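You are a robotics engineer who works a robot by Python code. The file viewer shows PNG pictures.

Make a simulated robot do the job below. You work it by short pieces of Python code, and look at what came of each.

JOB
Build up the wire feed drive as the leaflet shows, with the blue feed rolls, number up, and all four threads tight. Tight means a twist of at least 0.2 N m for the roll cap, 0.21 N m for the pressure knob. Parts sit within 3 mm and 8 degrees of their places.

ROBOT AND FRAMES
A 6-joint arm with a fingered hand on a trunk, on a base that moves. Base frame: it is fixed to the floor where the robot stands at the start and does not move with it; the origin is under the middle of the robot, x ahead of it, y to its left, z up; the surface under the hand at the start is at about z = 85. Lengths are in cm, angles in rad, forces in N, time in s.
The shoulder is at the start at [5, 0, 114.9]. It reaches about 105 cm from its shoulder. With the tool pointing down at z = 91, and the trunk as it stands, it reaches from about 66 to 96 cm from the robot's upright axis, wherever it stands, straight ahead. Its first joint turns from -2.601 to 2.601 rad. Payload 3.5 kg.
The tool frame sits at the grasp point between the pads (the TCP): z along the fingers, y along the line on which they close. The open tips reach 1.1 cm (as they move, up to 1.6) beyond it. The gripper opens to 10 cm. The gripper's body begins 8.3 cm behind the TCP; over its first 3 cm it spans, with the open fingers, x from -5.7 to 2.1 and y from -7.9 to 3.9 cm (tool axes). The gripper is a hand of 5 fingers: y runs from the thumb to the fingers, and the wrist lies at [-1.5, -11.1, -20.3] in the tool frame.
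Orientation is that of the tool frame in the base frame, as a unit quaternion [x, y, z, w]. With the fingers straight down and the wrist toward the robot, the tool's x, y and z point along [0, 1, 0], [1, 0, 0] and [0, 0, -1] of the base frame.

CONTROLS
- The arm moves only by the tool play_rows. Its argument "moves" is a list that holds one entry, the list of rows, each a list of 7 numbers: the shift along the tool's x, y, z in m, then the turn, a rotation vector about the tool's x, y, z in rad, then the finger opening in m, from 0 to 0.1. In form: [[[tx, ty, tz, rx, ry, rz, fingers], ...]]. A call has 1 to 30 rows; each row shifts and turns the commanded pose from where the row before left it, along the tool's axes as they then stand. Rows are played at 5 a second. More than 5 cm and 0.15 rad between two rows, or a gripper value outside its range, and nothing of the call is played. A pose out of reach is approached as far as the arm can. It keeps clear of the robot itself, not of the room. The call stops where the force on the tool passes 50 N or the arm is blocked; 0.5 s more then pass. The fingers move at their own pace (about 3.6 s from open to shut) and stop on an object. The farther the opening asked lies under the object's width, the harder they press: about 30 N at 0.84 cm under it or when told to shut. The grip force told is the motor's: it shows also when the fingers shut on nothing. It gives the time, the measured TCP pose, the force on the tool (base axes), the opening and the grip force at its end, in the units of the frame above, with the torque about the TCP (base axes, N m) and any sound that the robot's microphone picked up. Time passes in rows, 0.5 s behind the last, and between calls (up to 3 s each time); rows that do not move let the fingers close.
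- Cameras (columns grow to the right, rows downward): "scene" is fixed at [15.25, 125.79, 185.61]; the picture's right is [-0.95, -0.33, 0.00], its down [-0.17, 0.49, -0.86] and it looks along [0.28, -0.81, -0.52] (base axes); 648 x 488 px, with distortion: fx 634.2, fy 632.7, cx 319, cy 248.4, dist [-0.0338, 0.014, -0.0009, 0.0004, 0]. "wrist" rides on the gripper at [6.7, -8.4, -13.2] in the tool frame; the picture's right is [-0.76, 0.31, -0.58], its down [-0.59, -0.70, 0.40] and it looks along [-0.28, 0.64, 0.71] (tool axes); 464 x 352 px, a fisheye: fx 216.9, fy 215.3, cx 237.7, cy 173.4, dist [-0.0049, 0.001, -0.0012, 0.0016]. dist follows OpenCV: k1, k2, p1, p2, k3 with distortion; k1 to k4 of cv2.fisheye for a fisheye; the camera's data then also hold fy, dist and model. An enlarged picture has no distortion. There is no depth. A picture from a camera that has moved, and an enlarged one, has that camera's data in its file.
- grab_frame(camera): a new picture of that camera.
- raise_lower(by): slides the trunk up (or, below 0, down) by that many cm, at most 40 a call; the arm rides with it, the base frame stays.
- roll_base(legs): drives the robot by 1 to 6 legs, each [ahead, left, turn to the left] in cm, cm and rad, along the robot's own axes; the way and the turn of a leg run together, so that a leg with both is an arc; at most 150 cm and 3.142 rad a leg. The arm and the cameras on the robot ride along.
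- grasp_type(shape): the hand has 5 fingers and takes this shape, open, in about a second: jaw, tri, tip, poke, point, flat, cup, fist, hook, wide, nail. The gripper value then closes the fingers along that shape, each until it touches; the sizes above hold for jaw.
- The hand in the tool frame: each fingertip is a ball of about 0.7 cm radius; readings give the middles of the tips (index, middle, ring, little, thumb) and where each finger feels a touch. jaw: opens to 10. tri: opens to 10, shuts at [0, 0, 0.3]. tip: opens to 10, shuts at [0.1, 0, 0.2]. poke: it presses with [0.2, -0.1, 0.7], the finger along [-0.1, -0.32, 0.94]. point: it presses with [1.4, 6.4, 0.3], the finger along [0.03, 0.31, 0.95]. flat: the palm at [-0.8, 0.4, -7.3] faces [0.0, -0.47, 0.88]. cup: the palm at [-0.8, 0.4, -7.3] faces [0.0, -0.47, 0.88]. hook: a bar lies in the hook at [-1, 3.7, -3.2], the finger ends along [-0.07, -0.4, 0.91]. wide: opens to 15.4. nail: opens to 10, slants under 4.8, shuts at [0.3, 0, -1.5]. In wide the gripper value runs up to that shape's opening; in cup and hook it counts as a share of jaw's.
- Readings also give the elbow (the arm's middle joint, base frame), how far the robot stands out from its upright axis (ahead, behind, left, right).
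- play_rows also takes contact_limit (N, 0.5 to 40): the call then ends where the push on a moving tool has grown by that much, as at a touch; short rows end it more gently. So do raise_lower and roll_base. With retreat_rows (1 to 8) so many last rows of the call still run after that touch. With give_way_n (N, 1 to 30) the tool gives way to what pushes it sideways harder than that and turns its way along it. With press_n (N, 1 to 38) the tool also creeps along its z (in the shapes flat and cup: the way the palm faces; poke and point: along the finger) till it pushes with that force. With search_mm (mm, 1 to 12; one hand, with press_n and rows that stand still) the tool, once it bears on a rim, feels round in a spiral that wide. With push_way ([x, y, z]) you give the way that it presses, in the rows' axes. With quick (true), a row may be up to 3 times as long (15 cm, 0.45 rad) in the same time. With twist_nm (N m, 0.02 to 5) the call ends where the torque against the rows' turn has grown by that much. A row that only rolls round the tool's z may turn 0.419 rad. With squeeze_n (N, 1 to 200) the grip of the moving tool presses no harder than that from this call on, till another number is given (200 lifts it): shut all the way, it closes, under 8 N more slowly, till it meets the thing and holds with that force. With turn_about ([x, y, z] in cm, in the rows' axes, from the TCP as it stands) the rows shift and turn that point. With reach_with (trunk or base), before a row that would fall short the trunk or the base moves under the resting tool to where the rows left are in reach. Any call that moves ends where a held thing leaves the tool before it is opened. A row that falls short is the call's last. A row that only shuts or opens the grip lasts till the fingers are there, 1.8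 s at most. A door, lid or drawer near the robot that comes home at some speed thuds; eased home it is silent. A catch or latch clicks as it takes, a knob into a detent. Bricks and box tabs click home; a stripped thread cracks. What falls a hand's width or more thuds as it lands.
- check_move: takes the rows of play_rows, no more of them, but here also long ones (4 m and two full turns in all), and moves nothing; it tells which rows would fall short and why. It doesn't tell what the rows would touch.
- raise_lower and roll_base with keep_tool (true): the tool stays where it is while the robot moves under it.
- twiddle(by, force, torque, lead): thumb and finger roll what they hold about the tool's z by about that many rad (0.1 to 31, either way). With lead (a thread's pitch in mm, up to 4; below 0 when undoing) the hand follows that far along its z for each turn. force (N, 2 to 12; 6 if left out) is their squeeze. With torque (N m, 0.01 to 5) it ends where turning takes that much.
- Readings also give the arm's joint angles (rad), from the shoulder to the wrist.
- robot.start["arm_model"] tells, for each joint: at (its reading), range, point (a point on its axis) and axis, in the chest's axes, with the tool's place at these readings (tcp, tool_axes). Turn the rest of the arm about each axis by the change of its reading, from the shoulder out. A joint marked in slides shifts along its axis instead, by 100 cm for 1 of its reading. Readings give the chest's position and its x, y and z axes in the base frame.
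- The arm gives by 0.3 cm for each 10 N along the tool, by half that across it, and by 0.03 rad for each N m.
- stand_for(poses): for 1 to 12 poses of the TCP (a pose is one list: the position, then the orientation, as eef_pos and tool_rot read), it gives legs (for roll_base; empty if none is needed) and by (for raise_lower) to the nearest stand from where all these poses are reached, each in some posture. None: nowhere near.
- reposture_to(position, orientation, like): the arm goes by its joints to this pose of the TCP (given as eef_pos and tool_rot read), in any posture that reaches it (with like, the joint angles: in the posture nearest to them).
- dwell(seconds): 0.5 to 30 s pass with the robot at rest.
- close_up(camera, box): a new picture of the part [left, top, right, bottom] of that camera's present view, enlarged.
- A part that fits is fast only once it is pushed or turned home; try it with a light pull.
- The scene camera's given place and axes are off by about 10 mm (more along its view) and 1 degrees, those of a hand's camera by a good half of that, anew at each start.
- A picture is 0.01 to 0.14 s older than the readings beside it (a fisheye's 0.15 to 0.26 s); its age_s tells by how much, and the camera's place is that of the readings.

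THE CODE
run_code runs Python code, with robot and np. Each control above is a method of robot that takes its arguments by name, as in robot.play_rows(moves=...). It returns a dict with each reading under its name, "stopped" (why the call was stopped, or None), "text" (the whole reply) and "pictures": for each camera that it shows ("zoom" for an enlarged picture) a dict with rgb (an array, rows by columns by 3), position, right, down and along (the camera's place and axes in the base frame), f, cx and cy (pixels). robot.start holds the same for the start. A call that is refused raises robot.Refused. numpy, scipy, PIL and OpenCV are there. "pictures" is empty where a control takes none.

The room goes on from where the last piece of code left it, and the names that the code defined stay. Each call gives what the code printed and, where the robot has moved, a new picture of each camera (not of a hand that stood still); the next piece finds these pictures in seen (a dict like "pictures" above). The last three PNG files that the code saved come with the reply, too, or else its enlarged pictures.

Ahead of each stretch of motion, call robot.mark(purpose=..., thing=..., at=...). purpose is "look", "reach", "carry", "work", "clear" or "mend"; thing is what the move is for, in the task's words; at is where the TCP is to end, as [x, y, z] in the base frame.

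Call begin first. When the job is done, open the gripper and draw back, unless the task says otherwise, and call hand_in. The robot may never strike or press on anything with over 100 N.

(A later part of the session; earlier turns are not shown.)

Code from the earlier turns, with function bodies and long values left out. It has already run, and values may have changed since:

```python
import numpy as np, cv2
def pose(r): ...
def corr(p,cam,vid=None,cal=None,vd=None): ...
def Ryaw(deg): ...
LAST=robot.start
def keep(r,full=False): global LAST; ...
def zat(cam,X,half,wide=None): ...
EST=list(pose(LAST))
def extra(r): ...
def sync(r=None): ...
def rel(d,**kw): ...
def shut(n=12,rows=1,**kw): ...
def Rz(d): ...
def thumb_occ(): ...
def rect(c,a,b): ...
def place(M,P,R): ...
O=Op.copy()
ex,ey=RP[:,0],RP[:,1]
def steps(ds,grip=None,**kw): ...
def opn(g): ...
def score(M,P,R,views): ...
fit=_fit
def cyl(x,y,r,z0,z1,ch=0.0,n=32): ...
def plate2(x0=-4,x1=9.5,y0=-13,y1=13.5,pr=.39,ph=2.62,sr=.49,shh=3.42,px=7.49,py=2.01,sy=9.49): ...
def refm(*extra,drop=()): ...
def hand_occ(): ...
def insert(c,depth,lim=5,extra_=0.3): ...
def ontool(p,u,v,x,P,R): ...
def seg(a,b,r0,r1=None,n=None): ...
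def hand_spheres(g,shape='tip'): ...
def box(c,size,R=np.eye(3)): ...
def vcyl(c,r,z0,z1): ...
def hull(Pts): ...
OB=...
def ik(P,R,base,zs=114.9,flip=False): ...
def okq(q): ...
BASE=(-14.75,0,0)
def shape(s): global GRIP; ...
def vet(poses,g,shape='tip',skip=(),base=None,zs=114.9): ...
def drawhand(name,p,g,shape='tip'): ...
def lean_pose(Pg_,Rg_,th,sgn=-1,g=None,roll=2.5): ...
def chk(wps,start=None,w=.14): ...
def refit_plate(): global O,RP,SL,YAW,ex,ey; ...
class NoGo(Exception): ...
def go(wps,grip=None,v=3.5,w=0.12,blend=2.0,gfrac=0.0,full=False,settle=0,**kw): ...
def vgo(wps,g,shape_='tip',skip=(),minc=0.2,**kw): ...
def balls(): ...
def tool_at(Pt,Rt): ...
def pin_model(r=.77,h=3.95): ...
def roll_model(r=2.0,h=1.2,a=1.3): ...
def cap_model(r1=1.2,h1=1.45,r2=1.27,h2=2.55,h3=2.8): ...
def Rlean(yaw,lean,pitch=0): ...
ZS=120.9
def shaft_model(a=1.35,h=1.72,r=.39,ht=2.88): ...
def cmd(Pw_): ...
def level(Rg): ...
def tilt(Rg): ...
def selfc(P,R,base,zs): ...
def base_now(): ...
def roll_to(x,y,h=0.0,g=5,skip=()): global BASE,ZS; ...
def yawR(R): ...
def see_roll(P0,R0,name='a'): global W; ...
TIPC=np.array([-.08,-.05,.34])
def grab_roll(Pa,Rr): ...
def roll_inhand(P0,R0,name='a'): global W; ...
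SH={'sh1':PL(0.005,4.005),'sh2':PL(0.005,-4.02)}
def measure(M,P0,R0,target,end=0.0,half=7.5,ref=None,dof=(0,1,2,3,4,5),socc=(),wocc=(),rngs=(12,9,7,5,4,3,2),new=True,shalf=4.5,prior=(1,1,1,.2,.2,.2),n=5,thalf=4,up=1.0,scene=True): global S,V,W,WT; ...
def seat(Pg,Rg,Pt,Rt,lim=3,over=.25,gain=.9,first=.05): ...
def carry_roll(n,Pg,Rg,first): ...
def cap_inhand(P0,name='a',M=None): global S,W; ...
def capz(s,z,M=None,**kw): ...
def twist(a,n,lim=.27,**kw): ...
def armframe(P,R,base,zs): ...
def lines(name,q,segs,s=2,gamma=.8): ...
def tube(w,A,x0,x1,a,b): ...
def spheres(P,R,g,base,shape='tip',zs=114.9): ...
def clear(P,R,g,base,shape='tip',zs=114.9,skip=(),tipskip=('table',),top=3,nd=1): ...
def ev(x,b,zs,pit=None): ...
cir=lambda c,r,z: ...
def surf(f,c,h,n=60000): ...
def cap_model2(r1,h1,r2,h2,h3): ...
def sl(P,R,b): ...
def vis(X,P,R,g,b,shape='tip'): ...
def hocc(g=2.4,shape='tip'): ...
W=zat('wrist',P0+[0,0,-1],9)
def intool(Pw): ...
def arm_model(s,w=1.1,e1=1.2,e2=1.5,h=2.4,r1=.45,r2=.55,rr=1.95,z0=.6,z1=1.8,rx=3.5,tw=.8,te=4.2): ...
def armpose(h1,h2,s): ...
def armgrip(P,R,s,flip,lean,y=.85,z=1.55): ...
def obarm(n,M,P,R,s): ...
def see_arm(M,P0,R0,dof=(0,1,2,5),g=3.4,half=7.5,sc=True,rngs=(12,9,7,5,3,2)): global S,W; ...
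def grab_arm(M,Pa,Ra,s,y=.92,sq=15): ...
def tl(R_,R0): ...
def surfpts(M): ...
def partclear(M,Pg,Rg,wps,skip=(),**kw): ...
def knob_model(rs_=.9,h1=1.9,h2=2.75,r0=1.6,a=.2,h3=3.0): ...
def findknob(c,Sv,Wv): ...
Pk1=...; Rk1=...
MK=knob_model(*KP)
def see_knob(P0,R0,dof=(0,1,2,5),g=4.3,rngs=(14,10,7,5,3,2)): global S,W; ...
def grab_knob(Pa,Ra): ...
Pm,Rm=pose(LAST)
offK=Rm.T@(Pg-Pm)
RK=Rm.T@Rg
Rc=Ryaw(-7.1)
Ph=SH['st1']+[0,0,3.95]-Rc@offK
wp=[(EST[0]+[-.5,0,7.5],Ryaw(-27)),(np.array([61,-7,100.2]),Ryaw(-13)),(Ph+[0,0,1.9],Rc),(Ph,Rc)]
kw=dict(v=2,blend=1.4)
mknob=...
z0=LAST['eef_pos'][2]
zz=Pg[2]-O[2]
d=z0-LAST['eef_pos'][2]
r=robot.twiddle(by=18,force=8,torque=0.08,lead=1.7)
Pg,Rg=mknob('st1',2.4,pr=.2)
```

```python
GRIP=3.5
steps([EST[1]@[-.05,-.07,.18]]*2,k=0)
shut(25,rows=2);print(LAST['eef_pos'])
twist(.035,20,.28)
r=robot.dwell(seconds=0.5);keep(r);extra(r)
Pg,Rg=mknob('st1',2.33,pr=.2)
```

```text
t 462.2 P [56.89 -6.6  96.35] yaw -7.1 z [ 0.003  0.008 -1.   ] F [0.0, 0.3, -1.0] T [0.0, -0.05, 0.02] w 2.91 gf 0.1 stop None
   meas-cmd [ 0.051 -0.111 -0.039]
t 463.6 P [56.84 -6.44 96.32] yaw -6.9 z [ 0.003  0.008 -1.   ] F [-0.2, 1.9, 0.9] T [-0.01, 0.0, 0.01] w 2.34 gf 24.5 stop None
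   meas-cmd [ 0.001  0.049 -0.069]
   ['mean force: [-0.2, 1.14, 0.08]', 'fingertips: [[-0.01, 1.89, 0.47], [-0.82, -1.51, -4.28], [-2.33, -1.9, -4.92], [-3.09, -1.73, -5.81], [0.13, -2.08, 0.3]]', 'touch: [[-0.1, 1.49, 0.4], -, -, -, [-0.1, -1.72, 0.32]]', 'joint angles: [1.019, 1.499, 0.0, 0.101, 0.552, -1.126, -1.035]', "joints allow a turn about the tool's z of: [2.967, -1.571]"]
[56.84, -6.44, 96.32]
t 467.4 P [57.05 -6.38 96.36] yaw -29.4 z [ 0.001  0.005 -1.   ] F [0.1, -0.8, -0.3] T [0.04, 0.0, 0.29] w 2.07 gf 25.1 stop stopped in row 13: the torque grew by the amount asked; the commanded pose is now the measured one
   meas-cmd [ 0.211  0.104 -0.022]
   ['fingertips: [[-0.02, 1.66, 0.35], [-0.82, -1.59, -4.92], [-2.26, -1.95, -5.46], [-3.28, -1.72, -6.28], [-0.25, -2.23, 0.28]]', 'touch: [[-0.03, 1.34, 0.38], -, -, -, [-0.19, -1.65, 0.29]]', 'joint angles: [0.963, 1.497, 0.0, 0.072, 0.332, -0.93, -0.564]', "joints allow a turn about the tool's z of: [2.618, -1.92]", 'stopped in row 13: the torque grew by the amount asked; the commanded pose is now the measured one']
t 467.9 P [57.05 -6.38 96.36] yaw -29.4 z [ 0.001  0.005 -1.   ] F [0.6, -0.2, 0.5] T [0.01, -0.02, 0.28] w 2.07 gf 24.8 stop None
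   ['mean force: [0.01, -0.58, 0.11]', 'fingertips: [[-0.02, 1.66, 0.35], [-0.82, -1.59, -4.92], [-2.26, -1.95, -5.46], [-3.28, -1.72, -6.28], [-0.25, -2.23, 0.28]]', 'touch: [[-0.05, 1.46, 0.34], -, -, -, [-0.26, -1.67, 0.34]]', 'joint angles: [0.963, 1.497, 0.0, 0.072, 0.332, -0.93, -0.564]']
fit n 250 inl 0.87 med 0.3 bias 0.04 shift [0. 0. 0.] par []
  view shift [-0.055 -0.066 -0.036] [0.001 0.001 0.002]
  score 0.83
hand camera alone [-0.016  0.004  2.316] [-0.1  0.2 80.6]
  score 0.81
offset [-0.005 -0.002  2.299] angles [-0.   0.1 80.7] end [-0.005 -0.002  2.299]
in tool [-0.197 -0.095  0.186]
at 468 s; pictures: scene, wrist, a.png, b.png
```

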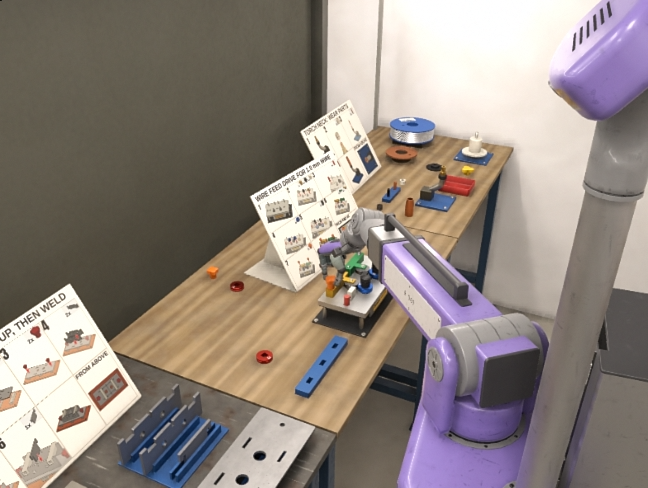

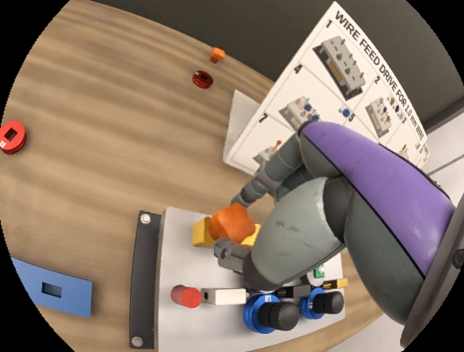

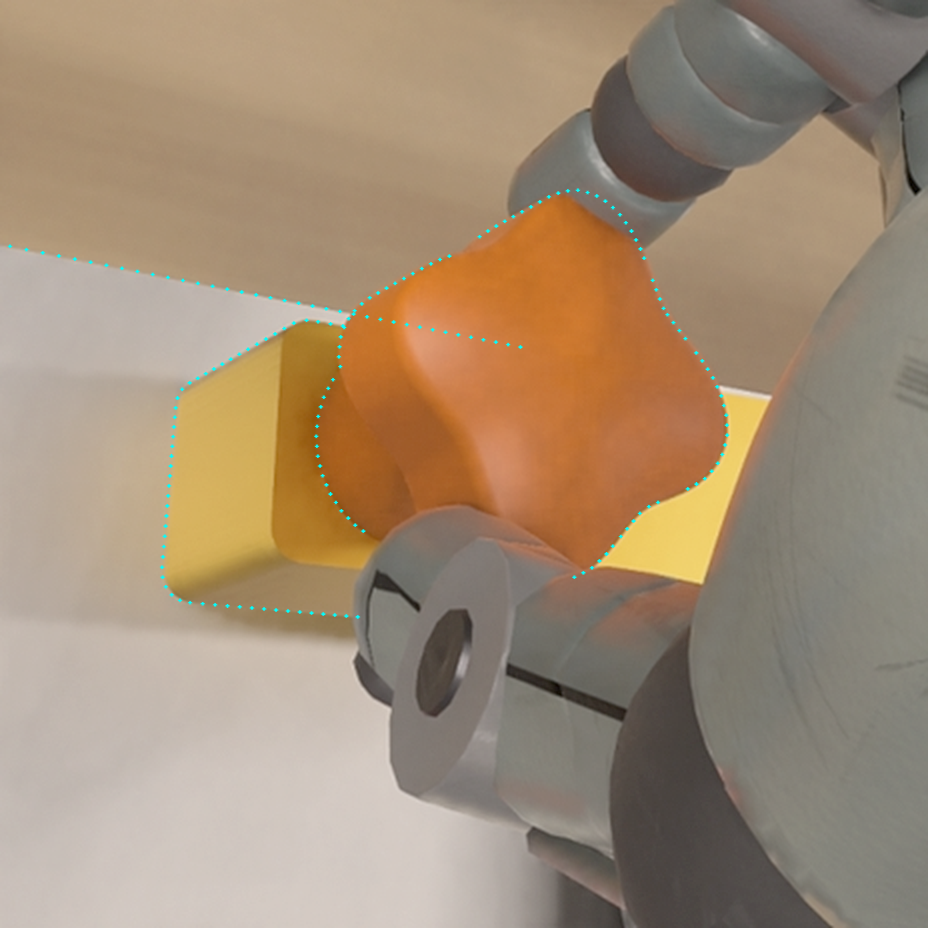

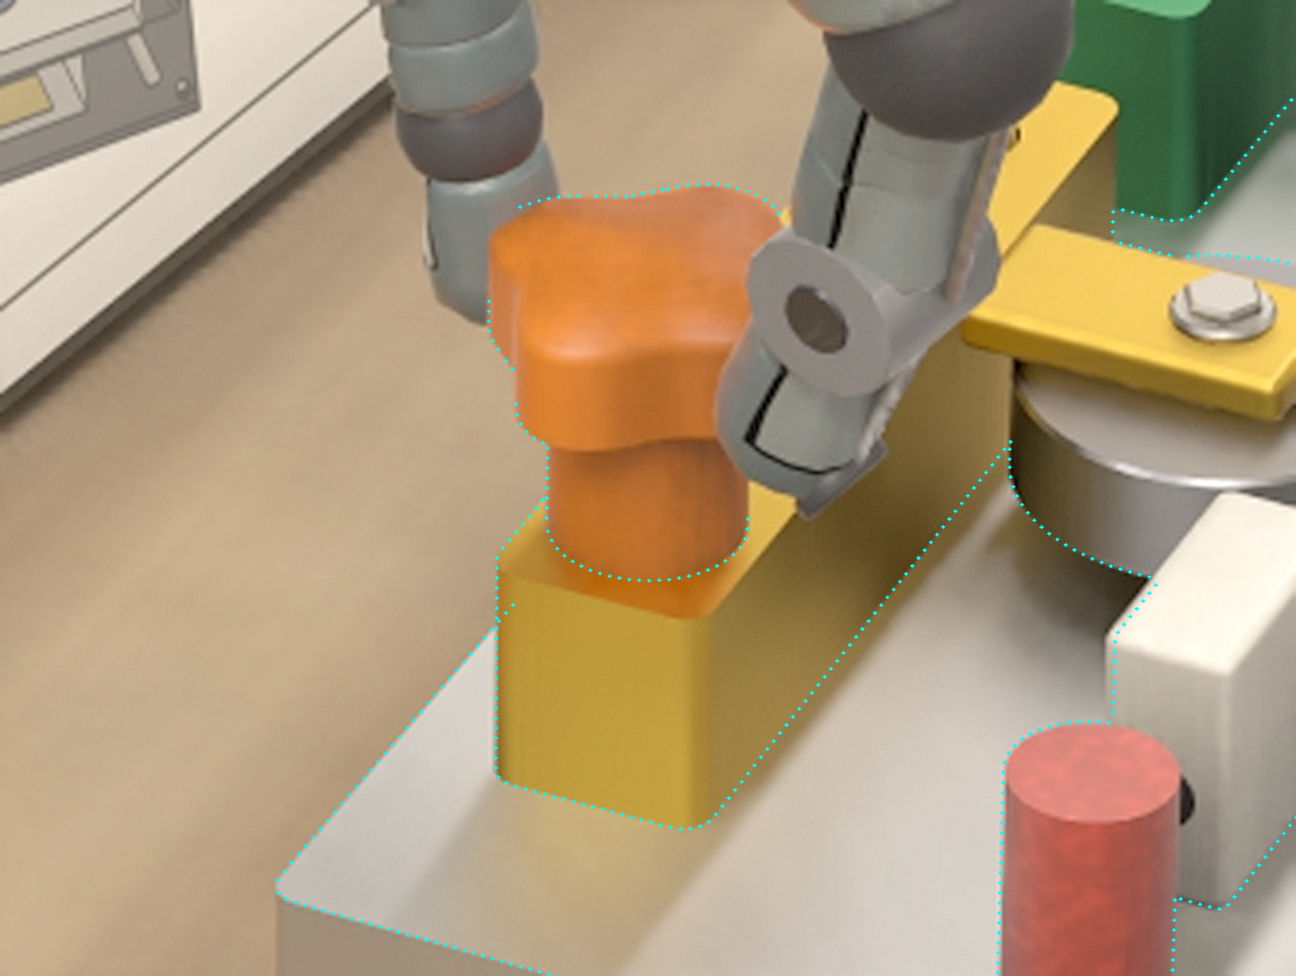

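```python
robot.mark(purpose='clear',thing='pressure knob',at=[float(x) for x in EST[0]+[0,0,4]])
opn(4.4)
OB['knobA']=vcyl(SH['st1'],1.7,O[2]+2.3,O[2]+5.35);KAm=place(MK,Pg,Rg);PKA,RKA=Pg,Rg
for b in [(9.5,25,0),(9.5,20,0),(9,16,0)]:
    for y in(-30,-40,-51.5):
        Rk=Ryaw(y);Pp=Pk1+[0,0,2.3]-Rk@TIPC
        print(b,y,clear(Pp,Rk,4.4,b,'tip',ZS,skip=('knob1t','table')),clear(Pp+[0,0,4],Rk,4.4,b,'tip',ZS,skip=('knob1t','table','wall'),top=1),ik(Pp,Rk,b,ZS)[0][2].round(3))
    print('  st2',[(y,sl(SH['st2']+[0,0,5],Ryaw(y),b)) for y in(0,-7,-20,-35,-45)])
```

```text
t 469.7 P [57.06 -6.38 96.32] yaw -29.9 z [-0.001  0.006 -1.   ] F [-0.1, -0.8, -0.6] T [-0.02, -0.04, 0.0] w 4.53 gf 0.0 stop None
   meas-cmd [ 0.01  0.   -0.04]
(9.5, 25, 0) -30 [(1.8, 'wall', 'index'), (3.8, 'leaflet', 'wrist'), (3.8, 'red1t', 'thumb')] [(3.8, 'leaflet', 'wrist')] 0.31
(9.5, 25, 0) -40 [(2.0, 'wall', 'index'), (4.1, 'red1t', 'thumb'), (5.7, 'leaflet', 'wrist')] [(5.7, 'leaflet', 'wrist')] 0.311
(9.5, 25, 0) -51.5 [(2.4, 'wall', 'index'), (4.6, 'red1t', 'thumb'), (7.8, 'lbase', 'ring')] [(6.7, 'red1t', 'ttip')] 0.317
  st2 [(0, '0.115'), (-7, '0.103'), (-20, '0.083'), (-35, '0.065'), (-45, '0.057')]
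(9.5, 20, 0) -30 [(1.8, 'wall', 'index'), (3.8, 'leaflet', 'wrist'), (3.8, 'red1t', 'thumb')] [(3.8, 'leaflet', 'wrist')] 0.29
(9.5, 20, 0) -40 [(2.0, 'wall', 'index'), (4.1, 'red1t', 'thumb'), (5.7, 'leaflet', 'wrist')] [(5.7, 'leaflet', 'wrist')] 0.293
(9.5, 20, 0) -51.5 [(2.4, 'wall', 'index'), (4.6, 'red1t', 'thumb'), (7.8, 'lbase', 'ring')] [(6.7, 'red1t', 'ttip')] 0.3
  st2 [(0, '0.072'), (-7, '0.060'), (-20, '0.041'), (-35, '0.024'), (-45, '0.017')]
(9, 16, 0) -30 [(1.8, 'wall', 'index'), (3.8, 'leaflet', 'wrist'), (3.8, 'red1t', 'thumb')] [(3.8, 'leaflet', 'wrist')] 0.281
(9, 16, 0) -40 [(2.0, 'wall', 'index'), (4.1, 'red1t', 'thumb'), (5.7, 'leaflet', 'wrist')] [(5.7, 'leaflet', 'wrist')] 0.284
(9, 16, 0) -51.5 [(2.4, 'wall', 'index'), (4.6, 'red1t', 'thumb'), (7.8, 'lbase', 'ring')] [(6.7, 'red1t', 'ttip')] 0.292
  st2 [(0, '0.042'), (-7, '0.030'), (-20, '0.011'), (-35, '-0.004!'), (-45, '-0.010!')]
at 470 s; pictures: scene, wrist
```

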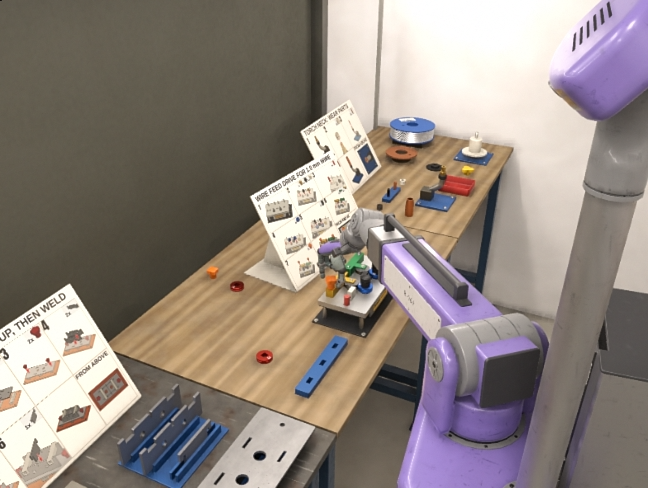

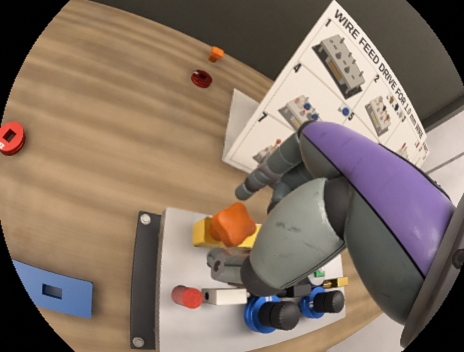

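```python
Rk=Ryaw(-42);Pp=Pk1+[0,0,2.3]-Rk@TIPC;bt=(9.5,22.5)
Ppre=Pp+[-.8,.8,5.5]-[bt[0]-BASE[0],bt[1]-BASE[1],0]
robot.mark(purpose='reach',thing='second pressure knob',at=[float(x) for x in Pp])
vgo([(EST[0]+[0,0,3.8],None),(np.array([66,-2,99.5]),Ryaw(-34)),(Ppre,Rk)],4.4,skip=('knobA','st1'),blend=1.5)
roll_to(*bt,g=4.4)
vgo([(Pp+[0,0,2.2],Rk)],4.4,skip=('knob1t',),v=1.5,settle=3,full=True)
Pa,Ra=see_knob(Pk1,Rk1)
```

```text
q min [ 0.39  1.48  0.07 -0.27 -0.99 -0.55] max [ 0.96  1.56  0.29  0.33 -0.87  0.46] step [0.07 0.04 0.03 0.06 0.03 0.11] ok True
clear [(2.8, 'yarm', 'ttip', 0), (3.0, 'gwhite', 'ttip', 0), (3.1, 'pin', 'ttip', 0), (5.0, 'wall', 'index', 14)] 15 rows
t 474.1 P [95.08  7.4  93.02] yaw -42.5 z [-0.004  0.    -1.   ] F [0.6, 0.0, 0.1] T [-0.01, 0.02, 0.0] w 4.49 gf 0.1 stop None
   meas-cmd [ 0.107 -0.577 -0.14 ]
roll clear [(2.9, 'wall', 'index'), (3.0, 'wall', 'index')]
t 475.7 P [ 94.44 -11.99  93.08] yaw -42.5 z [-0.004  0.    -1.   ] F [0.0, 0.4, 0.1] T [-0.01, 0.02, -0.02] w 4.49 gf 0.0 stop None
   ['fingertips: [[0.0, 2.95, 0.37], [-0.88, -1.16, -3.16], [-2.32, -1.73, -4.11], [-3.32, -1.56, -4.88], [-0.05, -3.08, 0.28]]', 'joint angles: [0.393, 1.475, 0.0, 0.288, -0.278, -0.883, 0.468]']
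[9.36, 22.76, 0.012] [9.44, 23.01, 120.74] [89.1, 34.7, 31.0, 41.7]
q min [ 0.4   1.43  0.29 -0.28 -0.88  0.46] max [ 0.4   1.47  0.3  -0.27 -0.84  0.47] step [0.   0.02 0.01 0.   0.02 0.  ] ok True
clear [(2.1, 'wall', 'index', 3), (5.1, 'table', 'index', 3), (5.3, 'red1t', 'ttip', 3), (6.4, 'leaflet', 'wrist', 1)] 4 rows
t 477.1 P [ 95.32 -12.86  89.71] yaw -41.8 z [ 0.003  0.003 -1.   ] F [-0.2, 0.9, 0.3] T [-0.01, -0.01, 0.02] w 4.49 gf 0.1 stop None
   meas-cmd [ 0.017 -0.027 -0.15 ]
   ['mean force: [0.32, -0.36, -0.25]', 'fingertips: [[0.0, 2.95, 0.37], [-0.88, -1.16, -3.16], [-2.32, -1.73, -4.11], [-3.32, -1.56, -4.88], [-0.05, -3.08, 0.28]]', 'joint angles: [0.4, 1.435, 0.0, 0.302, -0.271, -0.836, 0.463]', "joints allow a turn about the tool's z of: [0.524, -0.873]"]
  score 0.91
seen [0.101 0.061 0.024] rot [ 0.    0.   -0.03] in tool [ 0.031 -0.046  2.366]
at 477 s; pictures: scene, wrist, a.png, b.png
```

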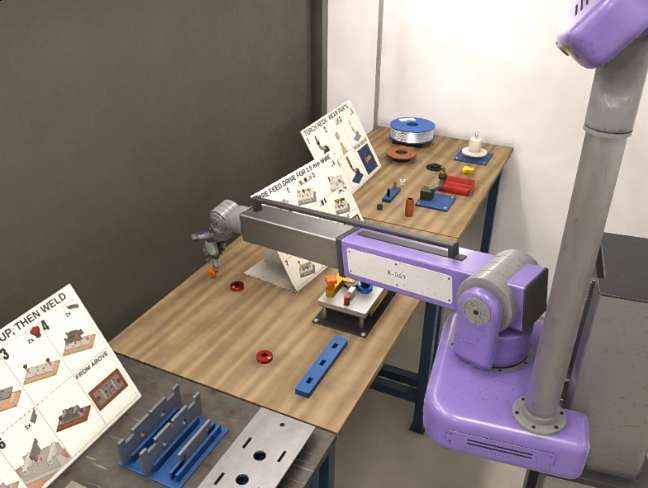

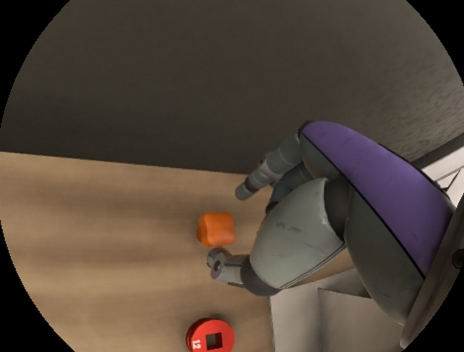

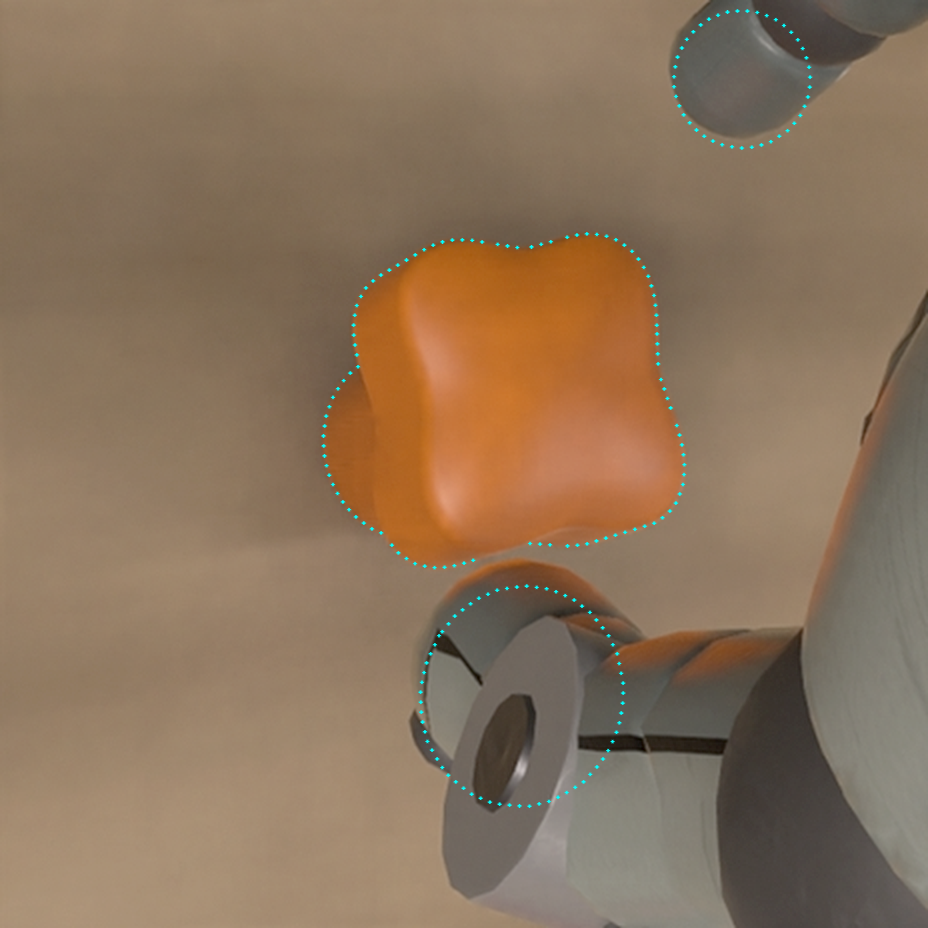

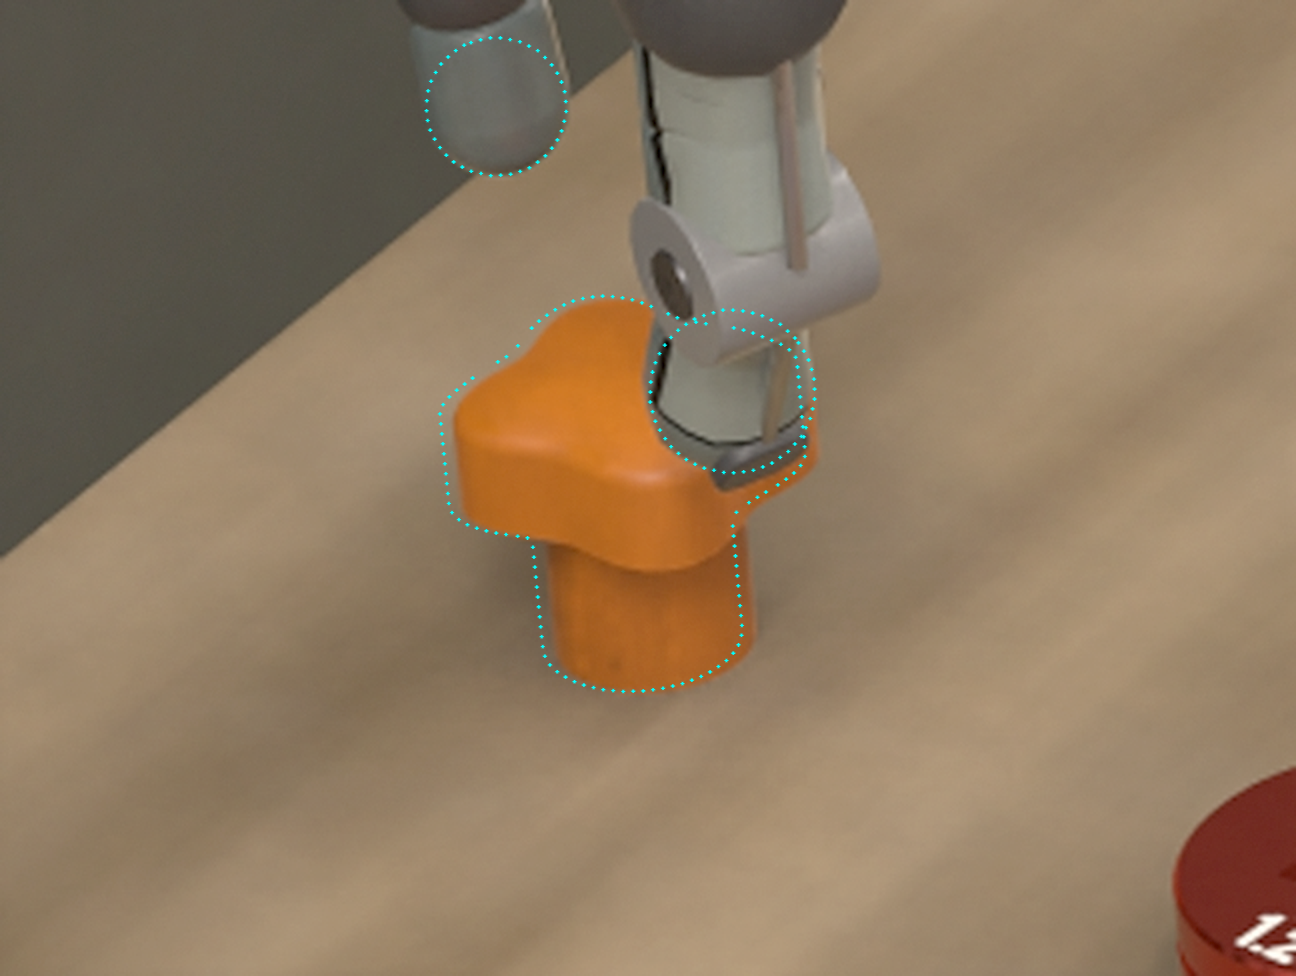

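```python
grab_knob(.3*Pa+.7*Pk1,Ra);OB.pop('knob1t')
robot.mark(purpose='carry',thing='second pressure knob',at=[float(x) for x in SH['st2']+[0,0,5.4]])
rel([0,0,1.2],v=.6,full=True,settle=1,k=0)
Pg,Rg=see_knob(Pa+[0,0,1.2],Ra,dof=range(6),g=2.9)
```

```text
t 478.6 P [ 95.38 -12.83  87.72] yaw -41.8 z [ 0.003  0.003 -1.   ] F [0.0, 0.2, 0.3] T [-0.01, 0.02, 0.01] w 4.49 gf 0.1 stop None
   meas-cmd [ 0.094  0.004 -0.022]
   ['fingertips: [[0.0, 2.95, 0.37], [-0.88, -1.16, -3.16], [-2.32, -1.73, -4.11], [-3.32, -1.56, -4.88], [-0.05, -3.08, 0.28]]', 'joint angles: [0.4, 1.408, 0.0, 0.305, -0.278, -0.81, 0.471]', "joints allow a turn about the tool's z of: [0.524, -0.873]"]
in tool [-0.102 -0.095  0.422]
t 480.3 P [ 95.37 -12.82  87.72] yaw -41.8 z [ 0.003  0.003 -1.   ] F [0.3, -0.4, 0.8] T [-0.02, 0.0, -0.01] w 2.75 gf 7.1 stop None
   meas-cmd [ 0.084  0.014 -0.022]
   ['mean force: [0.17, -0.09, 0.0]', 'fingertips: [[-0.06, 1.8, 0.47], [-0.82, -1.52, -4.14], [-2.35, -1.97, -4.89], [-3.16, -1.81, -5.73], [0.03, -2.3, 0.31]]', 'touch: [[-0.02, 1.34, 0.44], -, -, -, [0.13, -1.73, 0.3]]', 'joint angles: [0.4, 1.408, 0.0, 0.305, -0.278, -0.81, 0.471]', "joints allow a turn about the tool's z of: [0.524, -0.873]"]
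t 481.7 P [ 95.43 -12.98  88.86] yaw -41.8 z [ 0.003  0.003 -1.   ] F [-0.7, 0.0, -0.3] T [-0.02, 0.02, -0.01] w 2.75 gf 6.9 stop None
   meas-cmd [ 0.135 -0.147 -0.08 ]
   ['fingertips: [[-0.06, 1.8, 0.47], [-0.87, -1.53, -4.84], [-2.31, -1.94, -5.46], [-3.21, -1.73, -6.3], [0.03, -2.3, 0.31]]', 'touch: [[-0.06, 1.4, 0.39], -, -, -, [0.02, -1.7, 0.3]]', 'joint angles: [0.401, 1.424, 0.0, 0.304, -0.272, -0.826, 0.464]', "joints allow a turn about the tool's z of: [0.524, -0.873]"]
  score 0.92
seen [-0.061  0.01   0.017] rot [ 0.02  0.06 -0.59] in tool [ 0.026 -0.259  0.299]
at 482 s; pictures: scene, wrist, a.png, b.png
```

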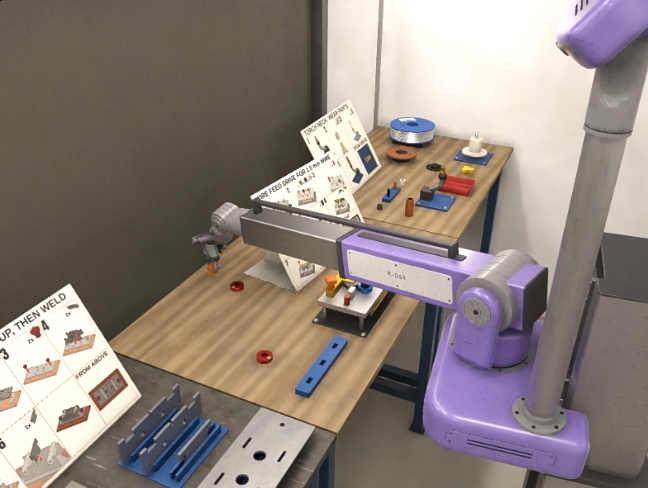

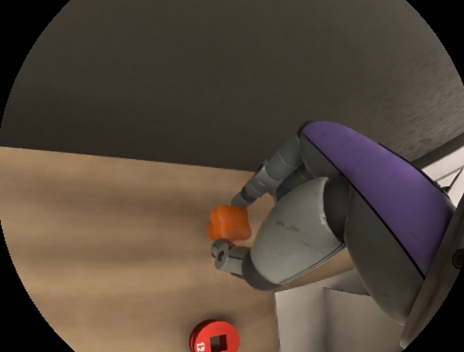

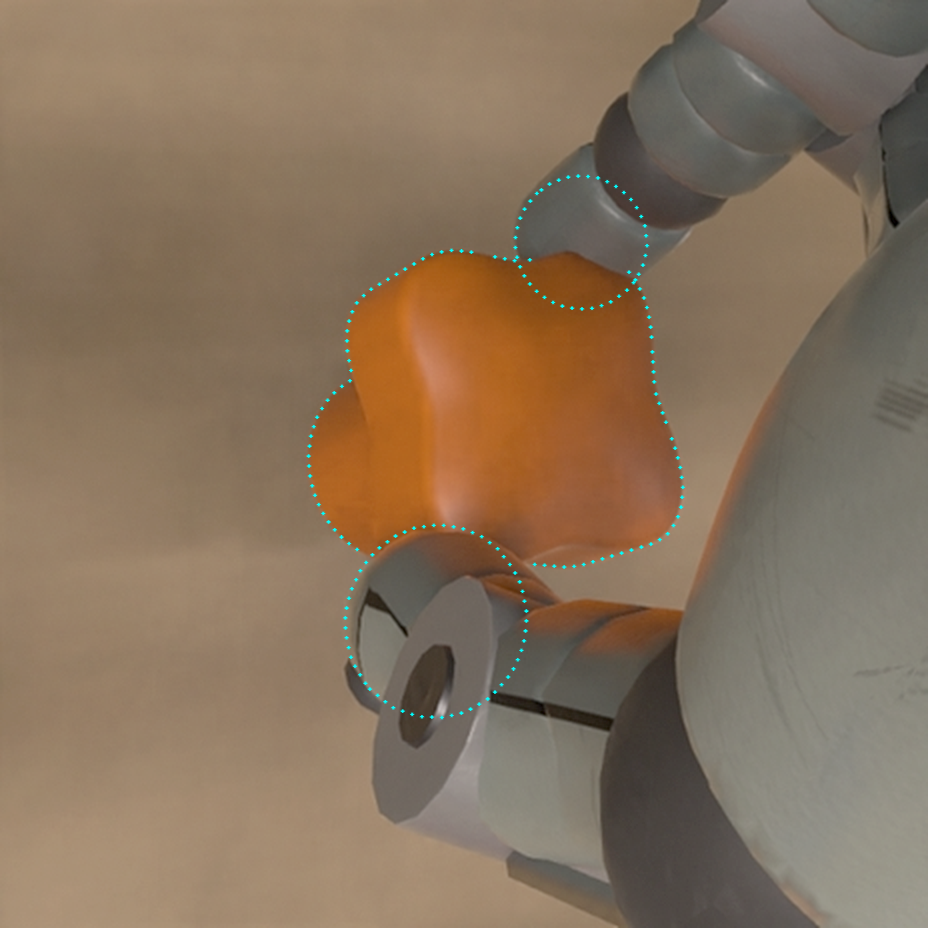

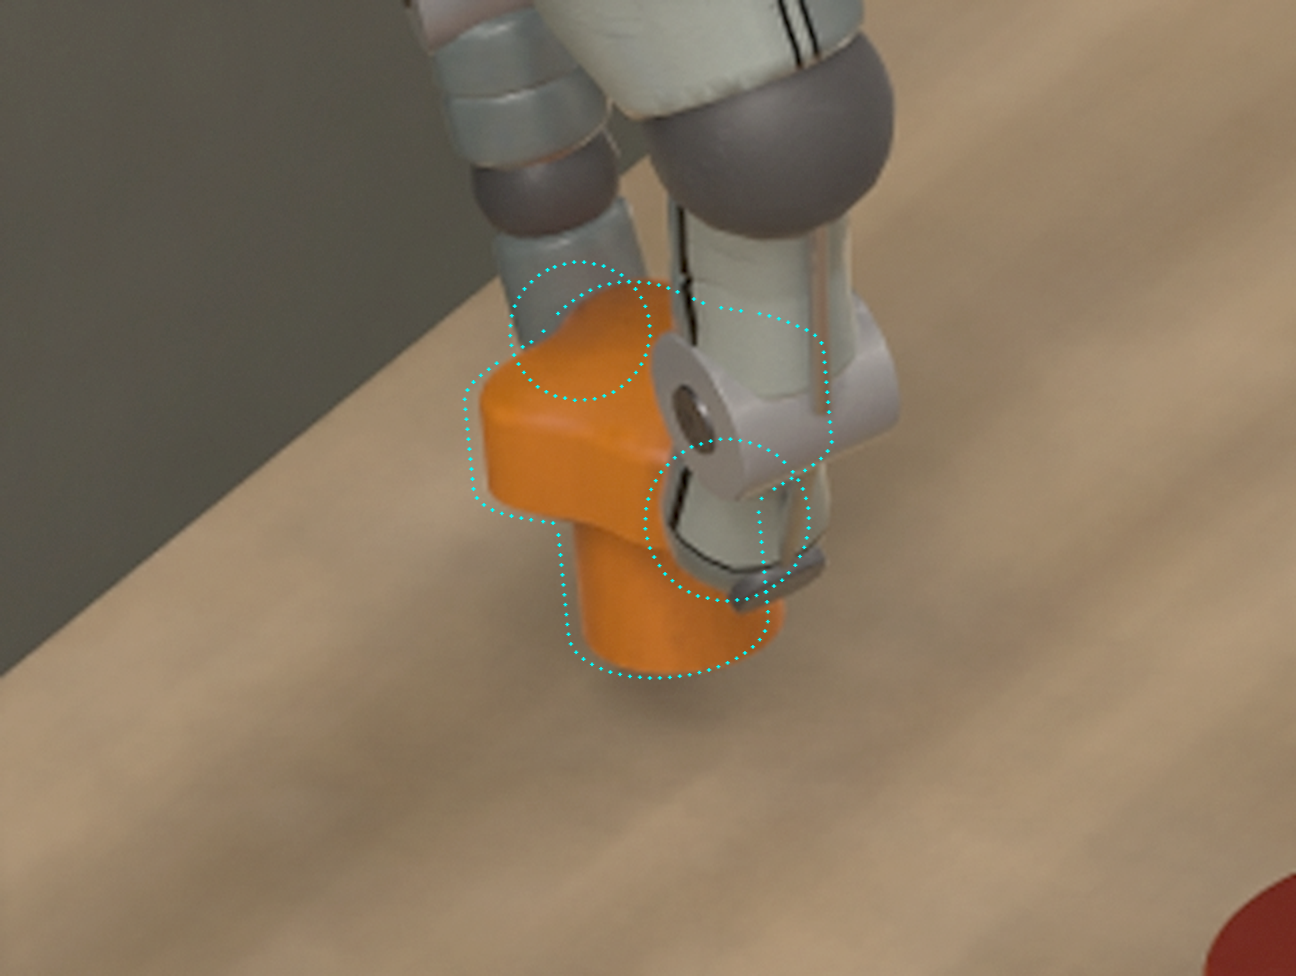

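```python
Pm,Rm=pose(LAST);offK=Rm.T@(Pg-Pm);RK=Rm.T@Rg;Rc=Ryaw(-7.1)
Ph=SH['st2']+[0,0,4.0]-Rc@offK
wp=[(np.array([93.5,-8.5,93.]),Ryaw(-40)),(np.array([82,-4,96.5]),Ryaw(-28)),(np.array([69,-7.5,100]),Ryaw(-14)),(np.array([60.5,-18,100.6]),Rc),(Ph+[0,0,2.0],Rc),(Ph,Rc)];kw=dict(v=2.7,blend=1.6)
if partclear(MK,cmd(Pg),Rg,wp,**kw)>.3:
    vgo(wp,3,settle=4,full=True,**kw)
    Pg,Rg=mknob('st2',4.0,Rc@RK)
```

```text
part [(0.5, 'st2', 22), (1.64, 'garm', 22), (1.94, 'table', 0), (4.0, 'plate', 22), (4.11, 'garmt', 22)]
q min [ 0.37  1.43  0.04 -0.27 -1.18 -1.04] max [ 1.04  1.57  0.3   0.54 -0.83  0.47] step [0.06 0.02 0.03 0.07 0.03 0.11] ok True
clear [(2.4, 'st2', 'ttip', 22), (2.7, 'wall', 'index', 0), (3.3, 'garm', 'ttip', 22), (3.8, 'gbrass', 'ttip', 22)] 23 rows
t 488.0 P [ 54.77 -25.72  98.09] yaw -7.0 z [-0.002 -0.004 -1.   ] F [0.1, 0.6, 0.0] T [-0.02, 0.02, 0.02] w 2.75 gf 7.2 stop None
   meas-cmd [ 0.048 -0.23  -0.055]
   ['mean force: [0.02, -0.1, -0.25]', 'fingertips: [[-0.06, 1.8, 0.47], [-0.87, -1.53, -4.84], [-2.31, -1.94, -5.46], [-3.21, -1.73, -6.3], [0.03, -2.3, 0.31]]', 'touch: [[0.05, 1.38, 0.34], -, -, -, [0.04, -1.73, 0.19]]', 'joint angles: [1.037, 1.531, 0.0, 0.087, 0.539, -1.155, -1.033]', "joints allow a turn about the tool's z of: [2.967, -1.571]"]
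fit n 285 inl 0.85 med 0.26 bias -0.0 shift [0. 0. 0.] par []
  view shift [-0.052  0.114 -0.008] [ 0.004 -0.001  0.002]
  score 0.84
hand camera alone [ 0.088 -0.28   3.988] [-0.   0.1 80.1]
  score 0.62
offset [ 0.185 -0.29   3.919] angles [-0.8 -1.3 80. ] end [ 0.185 -0.29   3.919]
in tool [-0.104 -0.119  0.336]
at 488 s; pictures: scene, wrist, a.png, b.png
```

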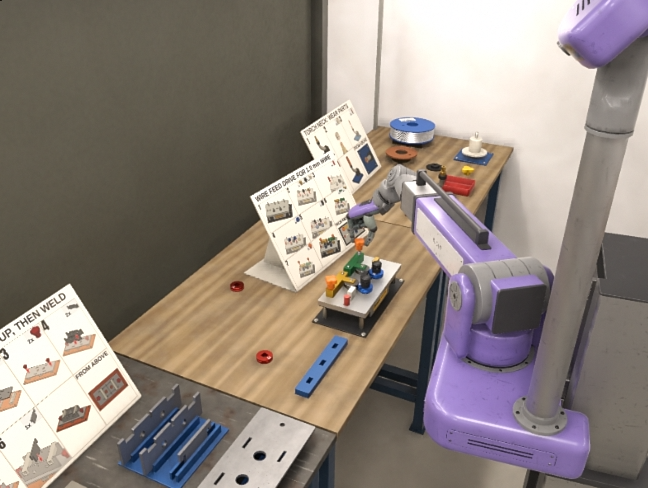

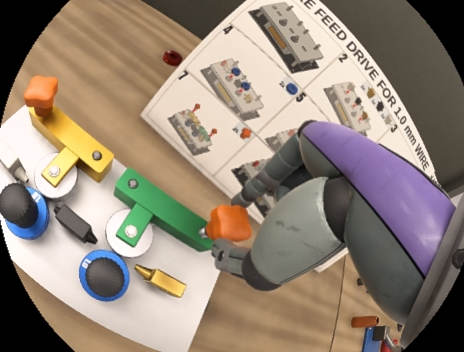

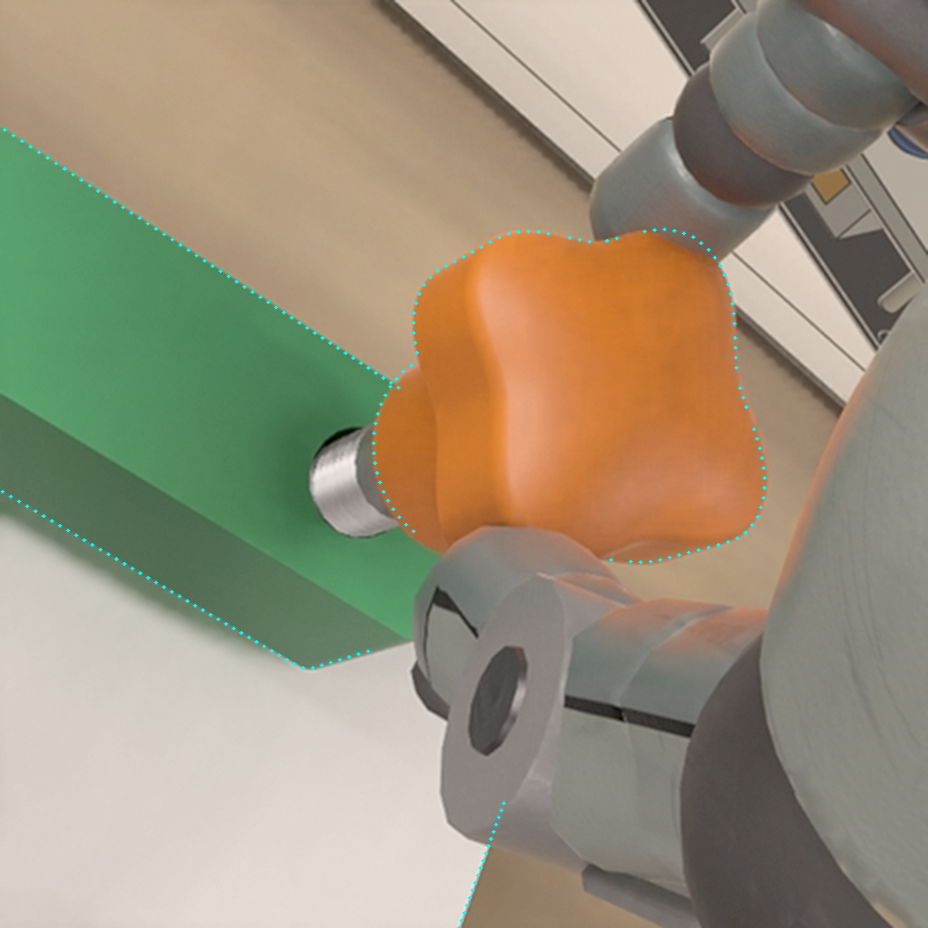

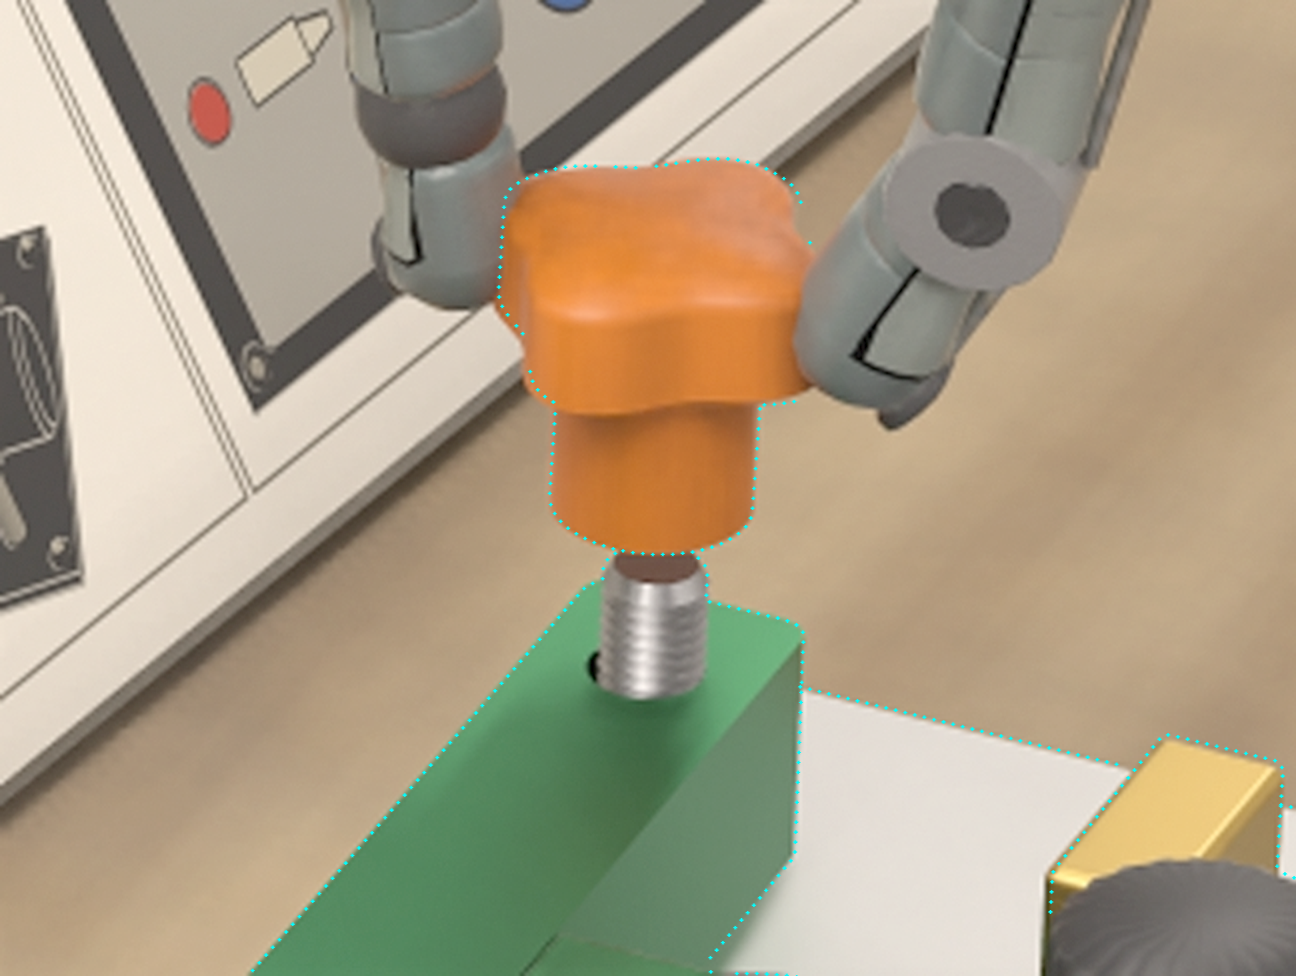

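```python
steps([-.08*ex+.12*ey-[0,0,.08],-.07*ex+.11*ey-[0,0,.12],[0,0,0],[0,0,0]],k=0,full=True)
Pg,Rg=mknob('st2',3.72,Rg)
```

```text
t 488.9 P [ 54.67 -25.38  97.8 ] yaw -7.0 z [-0.002 -0.004 -1.   ] F [0.2, -0.1, -0.5] T [0.0, 0.03, -0.01] w 2.75 gf 6.6 stop None
   meas-cmd [ 0.054 -0.067 -0.129]
   ['mean force: [0.28, 0.05, -0.11]', 'fingertips: [[-0.06, 1.8, 0.47], [-0.87, -1.53, -4.84], [-2.31, -1.94, -5.46], [-3.21, -1.73, -6.3], [0.03, -2.3, 0.31]]', 'touch: [[0.02, 1.39, 0.39], -, -, -, [0.02, -1.72, 0.33]]', 'joint angles: [1.037, 1.527, 0.0, 0.086, 0.539, -1.152, -1.035]', "joints allow a turn about the tool's z of: [2.967, -1.571]"]
fit n 275 inl 0.87 med 0.25 bias 0.01 shift [0. 0. 0.] par []
  view shift [ 0.144 -0.049  0.045] [ 0.004 -0.002  0.001]
  score 0.84
hand camera alone [ 0.03  -0.054  3.759] [-0.2 -0.2 80.3]
  score 0.73
offset [ 0.071 -0.088  3.669] angles [ 0.1  0.2 80.1] end [ 0.071 -0.088  3.669]
in tool [-0.079 -0.244  0.346]
at 489 s; pictures: scene, wrist, a.png, b.png
```

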